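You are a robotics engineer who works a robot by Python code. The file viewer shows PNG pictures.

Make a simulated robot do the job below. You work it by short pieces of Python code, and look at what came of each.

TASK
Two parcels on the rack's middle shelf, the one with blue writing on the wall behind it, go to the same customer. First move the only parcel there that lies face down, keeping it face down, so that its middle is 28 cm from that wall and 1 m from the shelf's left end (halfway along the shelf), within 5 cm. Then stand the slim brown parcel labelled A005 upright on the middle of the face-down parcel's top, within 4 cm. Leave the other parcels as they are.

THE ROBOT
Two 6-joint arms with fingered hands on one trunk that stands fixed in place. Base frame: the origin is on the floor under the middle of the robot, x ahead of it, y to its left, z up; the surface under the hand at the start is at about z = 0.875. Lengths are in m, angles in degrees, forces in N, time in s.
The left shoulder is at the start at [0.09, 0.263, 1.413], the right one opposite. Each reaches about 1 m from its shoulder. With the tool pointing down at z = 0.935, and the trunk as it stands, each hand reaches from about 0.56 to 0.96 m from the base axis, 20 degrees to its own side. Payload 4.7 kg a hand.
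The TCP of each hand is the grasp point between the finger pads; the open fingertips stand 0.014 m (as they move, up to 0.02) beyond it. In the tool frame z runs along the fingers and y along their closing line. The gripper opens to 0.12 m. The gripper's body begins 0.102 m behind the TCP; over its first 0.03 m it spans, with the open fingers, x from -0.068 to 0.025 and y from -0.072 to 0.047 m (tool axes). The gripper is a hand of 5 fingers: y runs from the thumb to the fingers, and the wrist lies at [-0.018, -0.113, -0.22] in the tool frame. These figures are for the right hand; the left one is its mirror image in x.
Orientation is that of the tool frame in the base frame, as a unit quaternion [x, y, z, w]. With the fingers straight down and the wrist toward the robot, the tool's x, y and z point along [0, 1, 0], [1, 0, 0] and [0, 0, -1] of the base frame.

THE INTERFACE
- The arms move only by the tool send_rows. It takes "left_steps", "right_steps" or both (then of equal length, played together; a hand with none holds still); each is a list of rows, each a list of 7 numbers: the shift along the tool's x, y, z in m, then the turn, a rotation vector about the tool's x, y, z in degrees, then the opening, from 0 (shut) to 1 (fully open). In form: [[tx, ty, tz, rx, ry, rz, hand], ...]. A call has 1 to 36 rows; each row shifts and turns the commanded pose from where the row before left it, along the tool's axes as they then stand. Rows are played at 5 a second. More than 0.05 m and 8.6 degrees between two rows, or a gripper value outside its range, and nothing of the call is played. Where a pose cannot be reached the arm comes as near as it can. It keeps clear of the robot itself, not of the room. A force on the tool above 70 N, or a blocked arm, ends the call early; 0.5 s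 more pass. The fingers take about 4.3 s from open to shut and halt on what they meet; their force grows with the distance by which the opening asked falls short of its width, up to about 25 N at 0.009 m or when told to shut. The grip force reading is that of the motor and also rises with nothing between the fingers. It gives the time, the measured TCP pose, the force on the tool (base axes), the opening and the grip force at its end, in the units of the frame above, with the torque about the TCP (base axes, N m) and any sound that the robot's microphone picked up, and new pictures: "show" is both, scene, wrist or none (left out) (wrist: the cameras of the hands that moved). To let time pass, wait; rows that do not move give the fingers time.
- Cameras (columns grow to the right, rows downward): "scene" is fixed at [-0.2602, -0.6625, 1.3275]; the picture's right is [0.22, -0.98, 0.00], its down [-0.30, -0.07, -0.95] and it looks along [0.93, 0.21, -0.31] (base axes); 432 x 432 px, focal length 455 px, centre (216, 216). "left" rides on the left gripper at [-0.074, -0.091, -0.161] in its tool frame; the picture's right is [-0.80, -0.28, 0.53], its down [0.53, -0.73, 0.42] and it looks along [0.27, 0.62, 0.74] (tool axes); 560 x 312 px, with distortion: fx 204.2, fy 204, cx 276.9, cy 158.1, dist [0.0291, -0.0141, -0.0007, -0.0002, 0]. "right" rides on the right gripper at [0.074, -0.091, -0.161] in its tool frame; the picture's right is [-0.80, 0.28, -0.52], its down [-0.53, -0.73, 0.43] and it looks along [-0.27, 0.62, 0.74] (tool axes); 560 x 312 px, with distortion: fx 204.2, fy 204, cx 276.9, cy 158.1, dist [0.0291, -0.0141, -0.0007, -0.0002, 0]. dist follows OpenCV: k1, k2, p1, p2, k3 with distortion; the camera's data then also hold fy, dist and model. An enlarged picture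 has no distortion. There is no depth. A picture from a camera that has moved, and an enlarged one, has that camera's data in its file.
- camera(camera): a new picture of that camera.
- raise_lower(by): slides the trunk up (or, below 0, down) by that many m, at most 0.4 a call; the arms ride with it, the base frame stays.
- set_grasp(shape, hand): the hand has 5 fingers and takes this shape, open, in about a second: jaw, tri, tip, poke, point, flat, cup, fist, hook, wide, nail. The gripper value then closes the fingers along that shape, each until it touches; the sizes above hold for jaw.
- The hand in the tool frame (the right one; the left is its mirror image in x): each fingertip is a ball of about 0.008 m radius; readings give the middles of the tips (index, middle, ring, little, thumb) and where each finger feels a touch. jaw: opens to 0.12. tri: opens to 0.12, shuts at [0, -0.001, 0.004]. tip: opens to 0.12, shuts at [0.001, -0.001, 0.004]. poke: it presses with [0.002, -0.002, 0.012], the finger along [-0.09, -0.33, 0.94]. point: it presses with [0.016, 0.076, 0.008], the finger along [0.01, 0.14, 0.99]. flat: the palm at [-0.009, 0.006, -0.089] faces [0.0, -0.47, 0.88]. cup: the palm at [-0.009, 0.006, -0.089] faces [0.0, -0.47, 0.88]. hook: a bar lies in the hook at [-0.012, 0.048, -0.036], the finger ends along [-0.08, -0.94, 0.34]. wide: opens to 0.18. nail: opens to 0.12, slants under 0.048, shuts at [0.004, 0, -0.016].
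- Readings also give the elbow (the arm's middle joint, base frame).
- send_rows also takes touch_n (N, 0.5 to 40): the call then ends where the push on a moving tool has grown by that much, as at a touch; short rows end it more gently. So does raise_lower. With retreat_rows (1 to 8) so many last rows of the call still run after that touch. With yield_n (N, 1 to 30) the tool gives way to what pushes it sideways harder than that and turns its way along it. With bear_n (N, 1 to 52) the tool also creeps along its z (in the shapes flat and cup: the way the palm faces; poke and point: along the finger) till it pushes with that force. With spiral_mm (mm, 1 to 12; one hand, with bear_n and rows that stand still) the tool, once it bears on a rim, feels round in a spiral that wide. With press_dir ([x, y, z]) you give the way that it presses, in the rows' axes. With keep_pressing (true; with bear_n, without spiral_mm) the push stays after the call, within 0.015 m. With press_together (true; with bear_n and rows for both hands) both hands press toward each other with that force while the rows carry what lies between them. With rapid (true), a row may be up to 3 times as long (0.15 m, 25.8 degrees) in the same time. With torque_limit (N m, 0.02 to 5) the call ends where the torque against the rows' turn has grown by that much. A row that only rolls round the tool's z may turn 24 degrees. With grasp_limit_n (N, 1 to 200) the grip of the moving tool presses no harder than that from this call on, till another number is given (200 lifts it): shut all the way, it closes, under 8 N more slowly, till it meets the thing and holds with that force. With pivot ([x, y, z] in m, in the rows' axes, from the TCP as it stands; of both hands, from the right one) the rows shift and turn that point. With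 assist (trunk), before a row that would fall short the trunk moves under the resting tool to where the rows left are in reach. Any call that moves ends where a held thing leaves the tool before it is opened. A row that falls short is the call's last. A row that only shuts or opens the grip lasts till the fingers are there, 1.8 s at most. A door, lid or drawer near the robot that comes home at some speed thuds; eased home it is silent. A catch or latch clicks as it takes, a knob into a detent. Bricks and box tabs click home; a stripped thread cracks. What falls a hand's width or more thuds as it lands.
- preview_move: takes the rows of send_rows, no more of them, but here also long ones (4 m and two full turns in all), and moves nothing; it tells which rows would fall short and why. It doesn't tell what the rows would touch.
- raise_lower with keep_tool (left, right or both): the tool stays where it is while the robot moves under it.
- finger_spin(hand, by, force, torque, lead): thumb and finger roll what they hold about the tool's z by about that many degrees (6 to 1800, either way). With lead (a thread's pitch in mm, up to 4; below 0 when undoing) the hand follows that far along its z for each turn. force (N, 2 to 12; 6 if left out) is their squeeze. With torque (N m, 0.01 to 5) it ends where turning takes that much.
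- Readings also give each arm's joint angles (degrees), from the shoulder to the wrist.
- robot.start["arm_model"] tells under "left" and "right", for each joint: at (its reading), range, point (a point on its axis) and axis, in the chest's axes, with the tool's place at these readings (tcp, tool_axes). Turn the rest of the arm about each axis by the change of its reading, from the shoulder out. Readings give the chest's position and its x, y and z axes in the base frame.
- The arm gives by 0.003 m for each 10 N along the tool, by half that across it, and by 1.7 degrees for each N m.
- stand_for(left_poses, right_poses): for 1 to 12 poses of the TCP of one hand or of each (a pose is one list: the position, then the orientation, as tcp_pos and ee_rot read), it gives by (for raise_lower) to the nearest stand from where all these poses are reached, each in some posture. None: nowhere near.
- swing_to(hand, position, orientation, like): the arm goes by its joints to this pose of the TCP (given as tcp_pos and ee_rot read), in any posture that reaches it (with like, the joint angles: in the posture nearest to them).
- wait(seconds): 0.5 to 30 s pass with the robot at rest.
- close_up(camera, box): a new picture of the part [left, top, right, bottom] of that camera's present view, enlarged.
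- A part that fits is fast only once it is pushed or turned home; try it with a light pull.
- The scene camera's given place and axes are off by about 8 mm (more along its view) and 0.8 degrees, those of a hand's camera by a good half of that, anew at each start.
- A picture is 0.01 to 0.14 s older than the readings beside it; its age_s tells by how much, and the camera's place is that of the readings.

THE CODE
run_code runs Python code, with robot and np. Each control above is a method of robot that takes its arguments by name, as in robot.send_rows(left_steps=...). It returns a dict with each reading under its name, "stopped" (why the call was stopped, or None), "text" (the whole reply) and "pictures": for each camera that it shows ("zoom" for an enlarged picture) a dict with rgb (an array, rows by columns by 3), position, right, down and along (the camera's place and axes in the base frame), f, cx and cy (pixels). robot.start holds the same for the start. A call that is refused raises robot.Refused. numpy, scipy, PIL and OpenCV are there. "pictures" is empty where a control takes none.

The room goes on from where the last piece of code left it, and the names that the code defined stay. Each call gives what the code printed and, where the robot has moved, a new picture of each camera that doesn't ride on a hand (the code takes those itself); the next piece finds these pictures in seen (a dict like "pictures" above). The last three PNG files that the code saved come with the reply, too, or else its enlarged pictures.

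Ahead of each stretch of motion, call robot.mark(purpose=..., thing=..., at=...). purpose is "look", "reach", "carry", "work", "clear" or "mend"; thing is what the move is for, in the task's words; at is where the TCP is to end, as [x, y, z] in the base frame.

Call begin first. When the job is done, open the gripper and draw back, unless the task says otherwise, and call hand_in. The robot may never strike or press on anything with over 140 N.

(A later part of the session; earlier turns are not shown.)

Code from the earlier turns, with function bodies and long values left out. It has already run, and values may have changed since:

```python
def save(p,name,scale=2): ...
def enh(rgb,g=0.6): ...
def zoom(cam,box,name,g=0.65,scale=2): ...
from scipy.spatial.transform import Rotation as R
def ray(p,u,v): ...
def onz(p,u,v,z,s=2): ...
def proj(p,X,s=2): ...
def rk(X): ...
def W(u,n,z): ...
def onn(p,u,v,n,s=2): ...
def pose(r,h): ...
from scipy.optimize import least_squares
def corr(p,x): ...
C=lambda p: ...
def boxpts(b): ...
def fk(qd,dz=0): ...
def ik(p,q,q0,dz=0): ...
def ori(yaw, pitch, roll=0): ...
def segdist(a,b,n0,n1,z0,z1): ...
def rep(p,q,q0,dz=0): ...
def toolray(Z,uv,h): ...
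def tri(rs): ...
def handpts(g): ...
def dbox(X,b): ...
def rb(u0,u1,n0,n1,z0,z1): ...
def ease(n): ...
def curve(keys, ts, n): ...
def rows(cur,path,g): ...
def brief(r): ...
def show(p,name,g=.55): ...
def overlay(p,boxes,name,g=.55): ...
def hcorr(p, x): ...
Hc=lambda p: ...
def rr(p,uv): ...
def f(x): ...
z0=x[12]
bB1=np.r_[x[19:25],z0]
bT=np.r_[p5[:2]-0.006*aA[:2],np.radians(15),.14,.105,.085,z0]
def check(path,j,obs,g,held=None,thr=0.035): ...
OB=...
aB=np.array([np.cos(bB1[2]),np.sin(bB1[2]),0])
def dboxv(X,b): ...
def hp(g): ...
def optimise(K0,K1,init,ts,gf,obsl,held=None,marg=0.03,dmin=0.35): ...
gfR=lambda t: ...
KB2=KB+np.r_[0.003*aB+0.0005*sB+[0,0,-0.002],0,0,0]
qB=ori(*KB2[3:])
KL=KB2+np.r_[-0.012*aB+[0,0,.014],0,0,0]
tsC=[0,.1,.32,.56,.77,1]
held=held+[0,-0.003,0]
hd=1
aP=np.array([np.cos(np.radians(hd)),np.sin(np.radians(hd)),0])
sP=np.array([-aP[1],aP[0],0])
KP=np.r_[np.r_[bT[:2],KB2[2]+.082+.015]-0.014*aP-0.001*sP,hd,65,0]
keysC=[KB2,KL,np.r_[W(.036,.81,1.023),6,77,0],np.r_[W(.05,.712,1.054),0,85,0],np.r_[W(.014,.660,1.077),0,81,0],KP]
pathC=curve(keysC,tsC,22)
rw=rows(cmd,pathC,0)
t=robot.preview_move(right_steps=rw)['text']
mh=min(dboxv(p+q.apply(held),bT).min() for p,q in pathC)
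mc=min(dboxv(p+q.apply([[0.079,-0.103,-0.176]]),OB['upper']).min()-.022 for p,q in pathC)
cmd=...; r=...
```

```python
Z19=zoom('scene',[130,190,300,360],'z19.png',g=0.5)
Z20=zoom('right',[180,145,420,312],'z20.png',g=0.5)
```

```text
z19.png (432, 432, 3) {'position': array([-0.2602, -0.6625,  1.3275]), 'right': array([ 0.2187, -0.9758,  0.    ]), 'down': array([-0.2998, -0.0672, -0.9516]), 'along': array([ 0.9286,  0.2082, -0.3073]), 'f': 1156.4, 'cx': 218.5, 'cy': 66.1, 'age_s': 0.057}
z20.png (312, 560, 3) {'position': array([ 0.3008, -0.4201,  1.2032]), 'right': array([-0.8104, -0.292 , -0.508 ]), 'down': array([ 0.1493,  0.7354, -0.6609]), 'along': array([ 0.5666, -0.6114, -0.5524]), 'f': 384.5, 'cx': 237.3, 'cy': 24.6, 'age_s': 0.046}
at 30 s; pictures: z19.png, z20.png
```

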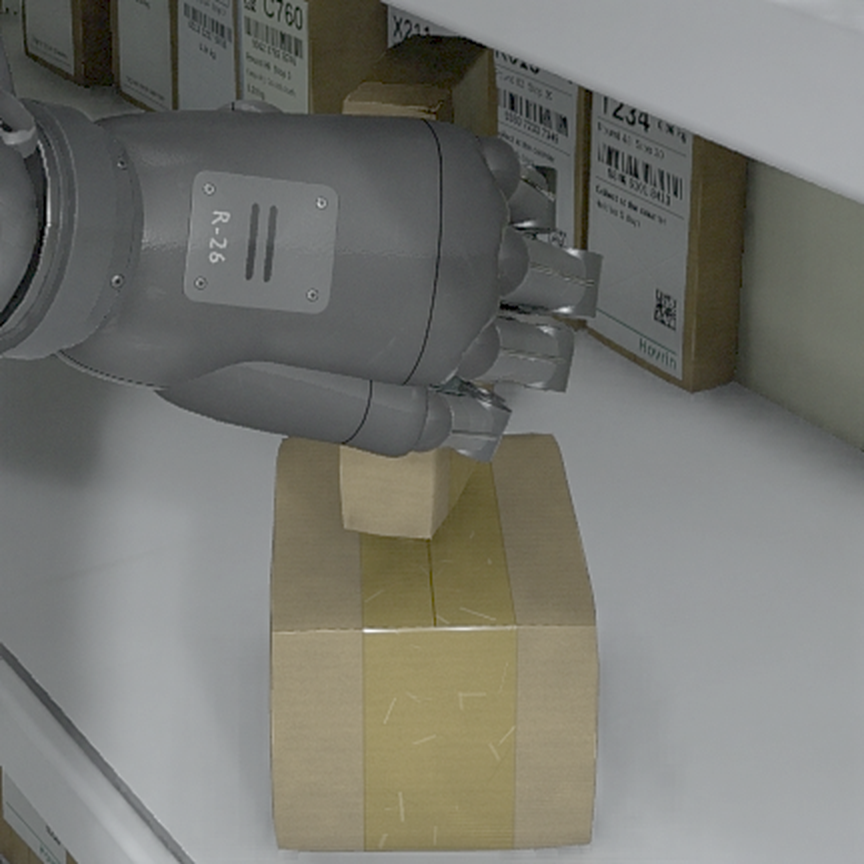

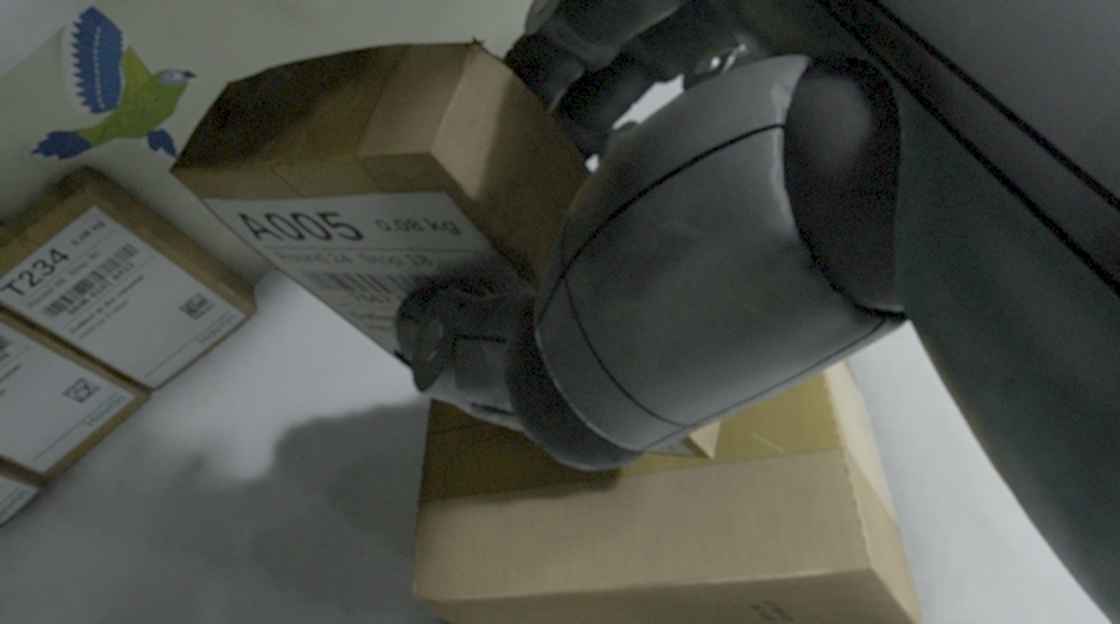

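```python
oA=[(C(Z19),(-1,1,0),(277,848)),(C(Z19),(-1,-1,0),(592,845)),(C(Z19),(-1,1,1),(271,632)),(C(Z19),(-1,-1,1),(598,624)),(C(Z19),(1,1,1),(280,437)),(C(Z19),(1,-1,1),(555,434)),(Hc(Z20),(1,1,1),(413,597)),(Hc(Z20),(-1,1,1),(873,567))]
def f(x):
    B=boxpts(np.r_[x,z0]); return np.concatenate([proj(Z,B[k])-uv for Z,k,uv in oA])
s=least_squares(f,bT[:6]); bA2=np.r_[s.x,z0]; print(bA2,np.degrees(bA2[2]),rk(np.r_[bA2[:2],0]),s.fun.round(0))
oB=[(C(Z19),(-1,1,0),(344,529)),(C(Z19),(-1,-1,0),(432,539)),(C(Z19),(-1,1,1),(344,98)),(C(Z19),(1,-1,1),(495,46)),(C(Z19),(1,1,1),(413,36)),(Hc(Z20),(-1,1,0),(712,458)),(Hc(Z20),(-1,1,1),(431,153)),(Hc(Z20),(-1,-1,1),(477,42)),(Hc(Z20),(1,1,1),(171,171)),(Hc(Z20),(1,-1,1),(229,85))]
def f(x):
    Rm=R.from_euler('xyz',x[3:],degrees=True)
    return np.concatenate([proj(Z,x[:3]+Rm.apply([k[0]*bB1[3]/2,k[1]*bB1[4]/2,k[2]*bB1[5]]))-uv for Z,k,uv in oB])
s=least_squares(f,[.43,-.51,.975,0,0,0]); xB=s.x; print(xB,s.fun.round(0))
```

```text
[ 0.4326 -0.5074  0.2631  0.1403  0.1018  0.0798  0.8767] 15.075287589980855 [-0.0529  0.6646  0.    ] [-0.  2. -1. -2.  2. -1. -0.  2.  2. -1.  1. -2.  1.  2.  0.  1.]
[ 0.4282 -0.5059  0.9746  0.1038  0.9382 -1.6799] [ 2. -1. -2.  0.  2.  3.  1. -4.  2. -0.  1.  1. -2.  2.  2. -3. -1.  3.
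  1. -1.]
at 30 s; pictures: none, as the robot has not moved
```

```python
ks=[KP+np.r_[np.array([.004,-.0015])*f_,-dz,0,.6*f_,0] for f_,dz in [(.5,.005),(1,.010),(1,.013),(1,.015),(1,.017),(1,.019),(1,.021),(1,.023)]]
path6=[(k[:3],ori(*k[3:])) for k in ks]
rw=rows(cmd,path6,0)
r=robot.send_rows(right_steps=rw,touch_n=2.0,show='both'); brief(r); r10=r
Z21=zoom('scene',[165,255,265,355],'z21.png',g=0.55)
Z22=zoom('right',[180,145,420,312],'z22.png',g=0.5)
```

```text
max step 0.005437140792732982 0.299999999999995
t 32.2 stopped stopped in row 7 (right hand): the force on the tool changed by as much as was asked; the commanded pose now lies on the row's line, as far along as the tool got tcp [ 0.4211 -0.511   1.0507] [-0.0636  0.6591  1.0507] F [0.6, 0.8, 1.3] M [-0.03, 0.02, 0.05] gap 0.0235 grip 10.6
joints [-27.7, 30.0, 0.0, 138.7, -28.9, -64.1, 135.0] elbow [-0.4068  0.2594  1.0658] chest [0.0041, -0.0029, 1.4007] left [0.7085, -0.0355, 1.2637] [-0.2, 0.1, -0.4]
tips [[0.0069, 0.0188, 0.0052], [-0.0131, 0.0203, 0.0055], [-0.0321, 0.0197, 0.0001], [-0.0506, 0.0172, -0.0139], [0.0011, -0.027, 0.0046]]
right_touch: [[0.0067, 0.0131, 0.0053], [-0.0129, 0.0123, 0.0055], [-0.0325, 0.0118, 0.0006], [-0.0501, 0.0109, -0.0134], [0.0002, -0.0205, 0.0046]]
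stopped in row 7 (right hand): the force on the tool changed by as much as was asked; the commanded pose now lies on the row's line, as far along as the tool got
z21.png (432, 432, 3) {'position': array([-0.2602, -0.6625,  1.3275]), 'right': array([ 0.2187, -0.9758,  0.    ]), 'down': array([-0.2998, -0.0672, -0.9516]), 'along': array([ 0.9286,  0.2082, -0.3073]), 'f': 1965.9, 'cx': 220.3, 'cy': -168.5, 'age_s': 0.059}
z22.png (312, 560, 3) {'position': array([ 0.3038, -0.4217,  1.1875]), 'right': array([-0.807 , -0.2906, -0.5141]), 'down': array([ 0.1538,  0.7371, -0.6581]), 'along': array([ 0.5701, -0.6101, -0.5501]), 'f': 384.5, 'cx': 237.3, 'cy': 24.6, 'age_s': 0.048}
at 32 s; pictures: scene, z21.png, z22.png
```

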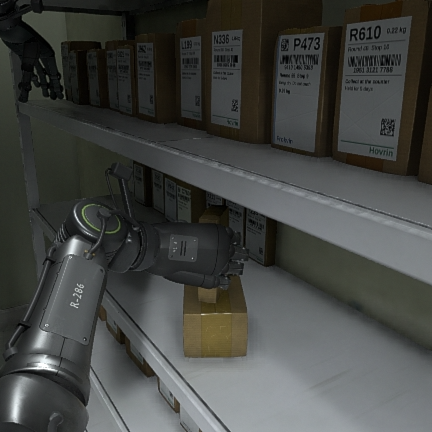

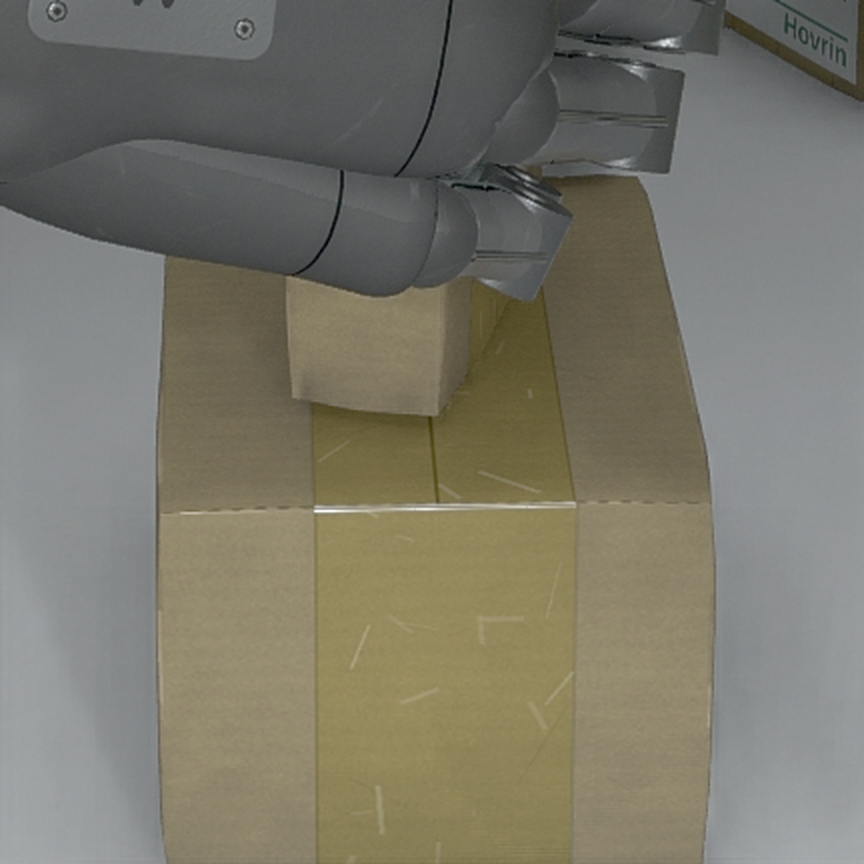

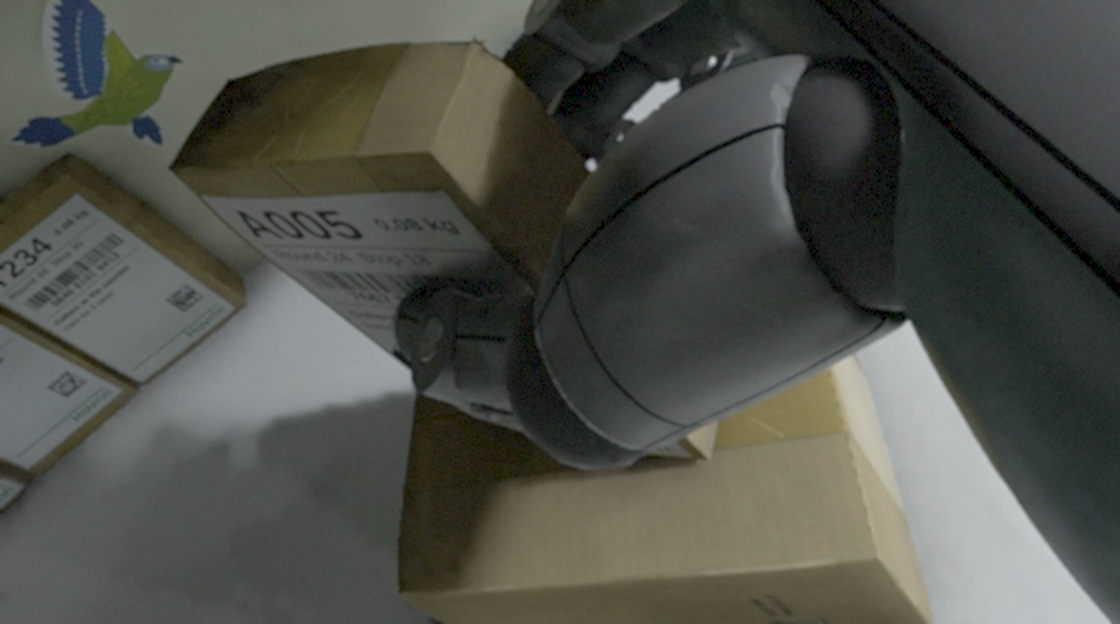

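```python
K0=KP+np.r_[.004,-.0015,-.0165,0,.6,0]
K1=K0+np.r_[-.06,0,-.012,0,8,0]
K2=K0+np.r_[-.13,0.004,-.035,0,13,0]
pathO=curve([K0,K1,K2],[0,.48,1],10)
bF=np.r_[bA2[:2],np.radians(-1.7),bB1[3:6],z0+.081]
robot.mark(purpose='clear',thing='the slim brown parcel labelled A005',at=list(map(float,K2[:3])))
r=robot.send_rows(right_steps=[[0,0,0,0,0,0,0.45]],show='both'); brief(r); r11=r
overlay(Hc(r['pictures']['right']),[bA2,bF],'r.png')
j=check(pathO,np.array(r['right_joint angles']),dict(OB,A=bT,B=bF),.08)
rwO=rows((K0[:3],ori(*K0[3:])),pathO,np.linspace(.47,.66,10))
print(robot.preview_move(right_steps=rwO)['text'])
```

```text
t 34.0 stopped None tcp [ 0.4209 -0.511   1.0505] [-0.0637  0.659   1.0505] F [-0.3, -1.0, -0.3] M [0.01, 0.0, 0.0] gap 0.0804 grip 0.1
joints [-27.7, 29.9, 0.0, 138.6, -28.9, -64.1, 135.1] elbow [-0.4068  0.2594  1.0658] chest [0.004, -0.0029, 1.4007] left [0.7085, -0.0354, 1.2639] [0.1, 0.1, 0.0]
tips [[0.0071, 0.0489, 0.0054], [-0.0127, 0.0496, 0.005], [-0.0336, 0.0495, 0.0005], [-0.0508, 0.0488, -0.0146], [0.0001, -0.0497, 0.0038]]
0 [-0.067  0.656  1.048] [-29.  30. 138. -30. -62. 137.] upper-cam 0.026; B-thumb 0.016
1 [-0.074  0.649  1.046] [-31.  29. 138. -33. -59. 140.] B-thumb 0.015
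2 [-0.084  0.639  1.044] [-34.  28. 137. -36. -55. 143.] A-tip 0.034; B-thumb 0.019
3 [-0.095  0.628  1.04 ] [-37.  27. 136. -40. -51. 148.] B-thumb 0.021
4 [-0.108  0.616  1.036] [-40.  26. 135. -45. -47. 154.] B-thumb 0.031
5 [-0.12   0.603  1.031] [-43.  25. 134. -51. -44. 159.] 
6 [-0.131  0.59   1.025] [-45.  24. 133. -56. -41. 165.] 
7 [-0.141  0.579  1.02 ] [-47.  23. 131. -62. -38. 171.] 
8 [-0.148  0.57   1.016] [-49.  22. 130. -66. -37. 175.] 
9 [-0.153  0.565  1.014] [-49.  22. 130. -68. -36. 178.] 
max step 0.018541496379532098 2.0160991275519833
right hand would fall short: row 10 (row 10: joint 6 at its end (1 is at the shoulder); short by 0.009 m and 1.0 degrees; another posture of the arm reaches the last pose; with assist the robot looks for a place from which the rows are in reach)
right fingertips at the last pose, as now bent (base frame): [[0.298, -0.555, 1.021], [0.294, -0.555, 1.001], [0.285, -0.556, 0.983], [0.267, -0.557, 0.969], [0.294, -0.456, 1.014]]
at 34 s; pictures: scene, r.png
```

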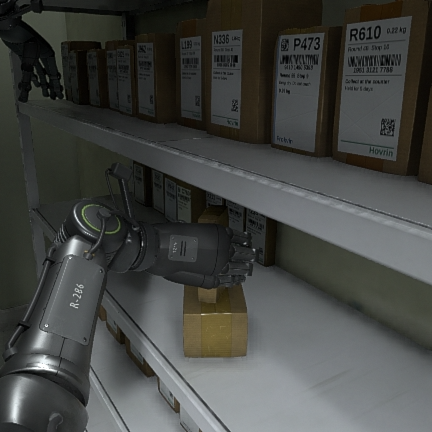

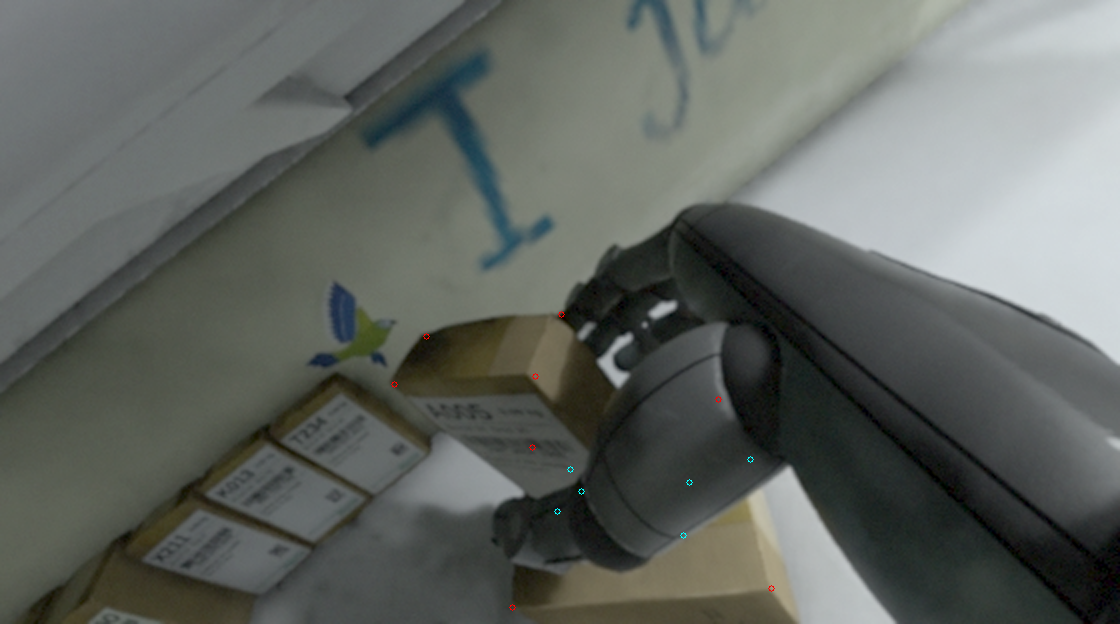

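```python
K1=K0+np.r_[-.06,0.002,-.012,-1,2.5,0]
K2=K0+np.r_[-.135,0.008,-.042,-5,1.5,0]
pathO=curve([K0,K1,K2],[0,.46,1],10)
j=check(pathO,np.array(r['right_joint angles']),dict(OB,A=bT,B=bF),.08)
rwO=rows((K0[:3],ori(*K0[3:])),pathO,np.linspace(.47,.67,10))
t=robot.preview_move(right_steps=rwO)['text']; print(t)
if t.startswith('every row'):
    robot.mark(purpose='clear',thing='the slim brown parcel labelled A005',at=list(map(float,K2[:3])))
    r=robot.send_rows(right_steps=rwO,show='both'); brief(r); r12=r
    overlay(Hc(r['pictures']['right']),[bA2,bF],'r.png'); overlay(C(r['pictures']['scene']),[bA2,bF],'s.png')
```

```text
0 [-0.068  0.656  1.048] [-29.  30. 138. -30. -63. 136.] upper-cam 0.026; B-thumb 0.016
1 [-0.075  0.648  1.046] [-31.  30. 139. -31. -61. 138.] upper-cam 0.035; B-thumb 0.016
2 [-0.084  0.638  1.044] [-33.  29. 139. -33. -59. 140.] B-thumb 0.019
3 [-0.096  0.625  1.04 ] [-36.  28. 139. -36. -56. 142.] B-thumb 0.023
4 [-0.108  0.612  1.035] [-39.  27. 139. -38. -54. 144.] B-thumb 0.034
5 [-0.12   0.598  1.029] [-42.  25. 139. -40. -52. 146.] 
6 [-0.132  0.585  1.022] [-44.  23. 138. -43. -50. 147.] 
7 [-0.142  0.573  1.015] [-46.  22. 138. -45. -48. 149.] 
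8 [-0.149  0.564  1.01 ] [-47.  20. 137. -47. -47. 150.] 
9 [-0.153  0.559  1.006] [-48.  19. 137. -48. -47. 150.] 
max step 0.019518684811436107 0.9887606435058305
every row is in reach
right fingertips at the last pose, as now bent (base frame): [[0.29, -0.552, 1.013], [0.282, -0.551, 0.994], [0.27, -0.55, 0.978], [0.25, -0.55, 0.968], [0.293, -0.453, 1.006]]
t 36.6 stopped None tcp [ 0.2853 -0.5023  1.0079] [-0.1534  0.5569  1.0079] F [-0.1, -0.7, -0.4] M [-0.01, 0.0, 0.01] gap 0.1207 grip 0.1
joints [-48.3, 18.6, 0.0, 137.0, -48.6, -45.8, 150.3] elbow [-0.4292  0.0836  1.1174] chest [0.0032, -0.0029, 1.4016] left [0.7081, -0.0342, 1.2648] [0.0, -0.1, -0.2]
tips [[0.0083, 0.0685, 0.0038], [-0.0137, 0.0678, 0.0051], [-0.032, 0.0684, 0.0012], [-0.0512, 0.0655, -0.0209], [0.0005, -0.069, 0.0025]]
at 37 s; pictures: scene, r.png, s.png
```

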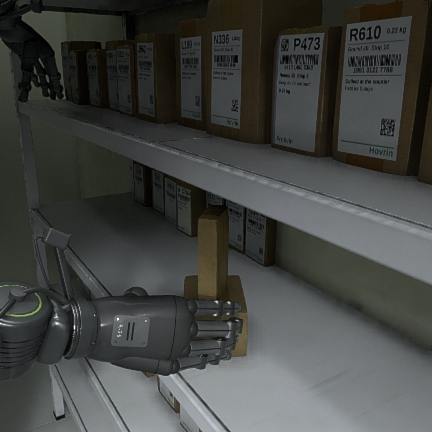

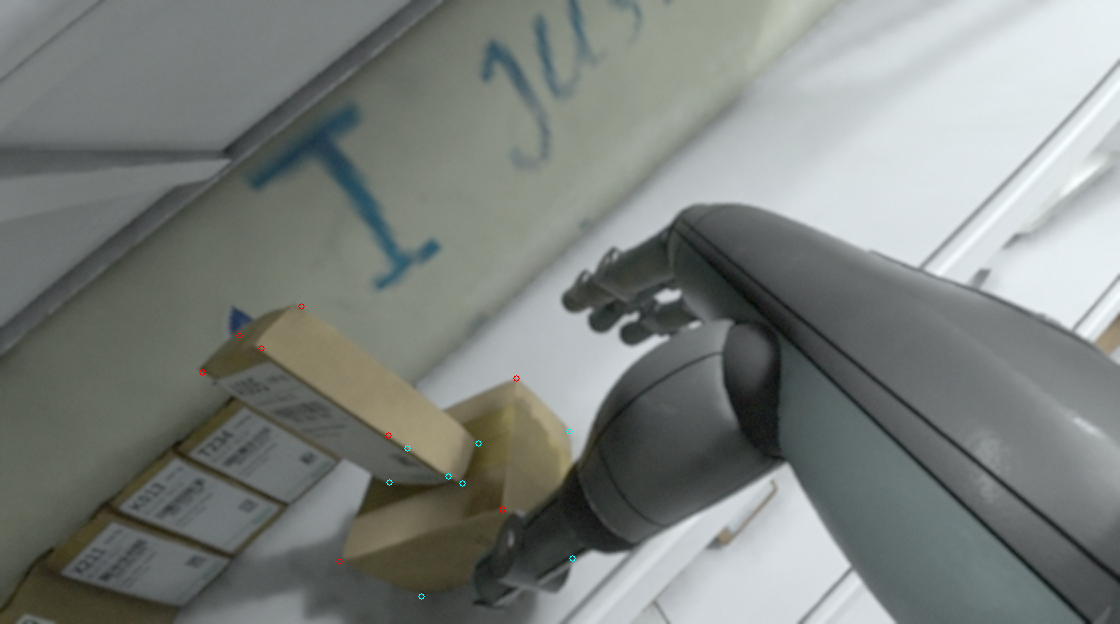

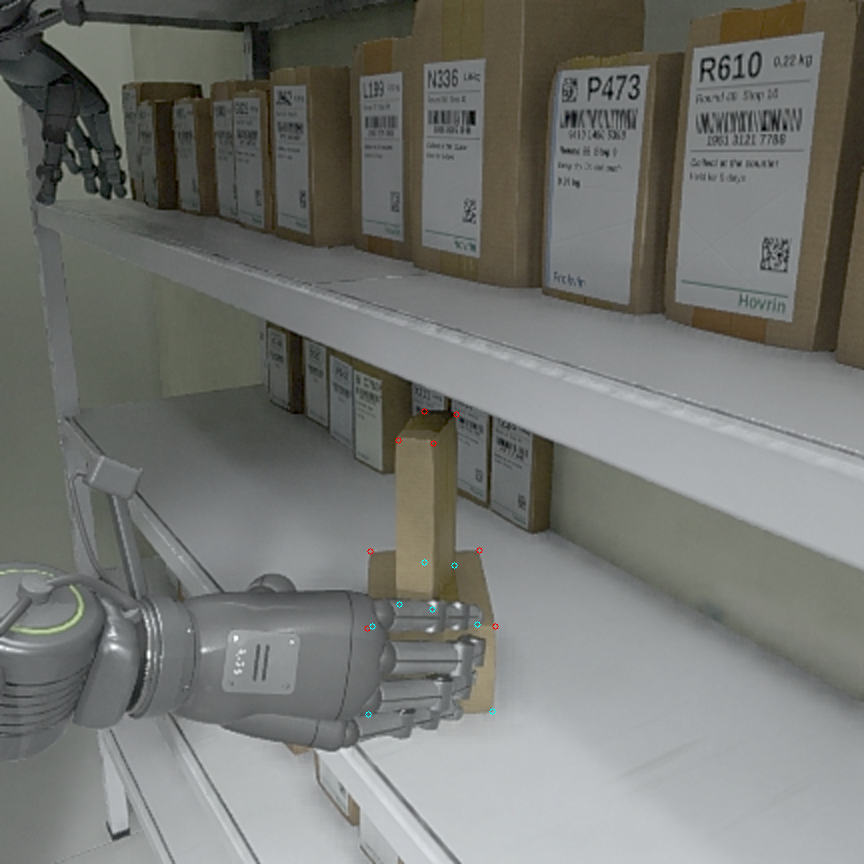

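Request:
hand_in()

```text
Handed in.
```

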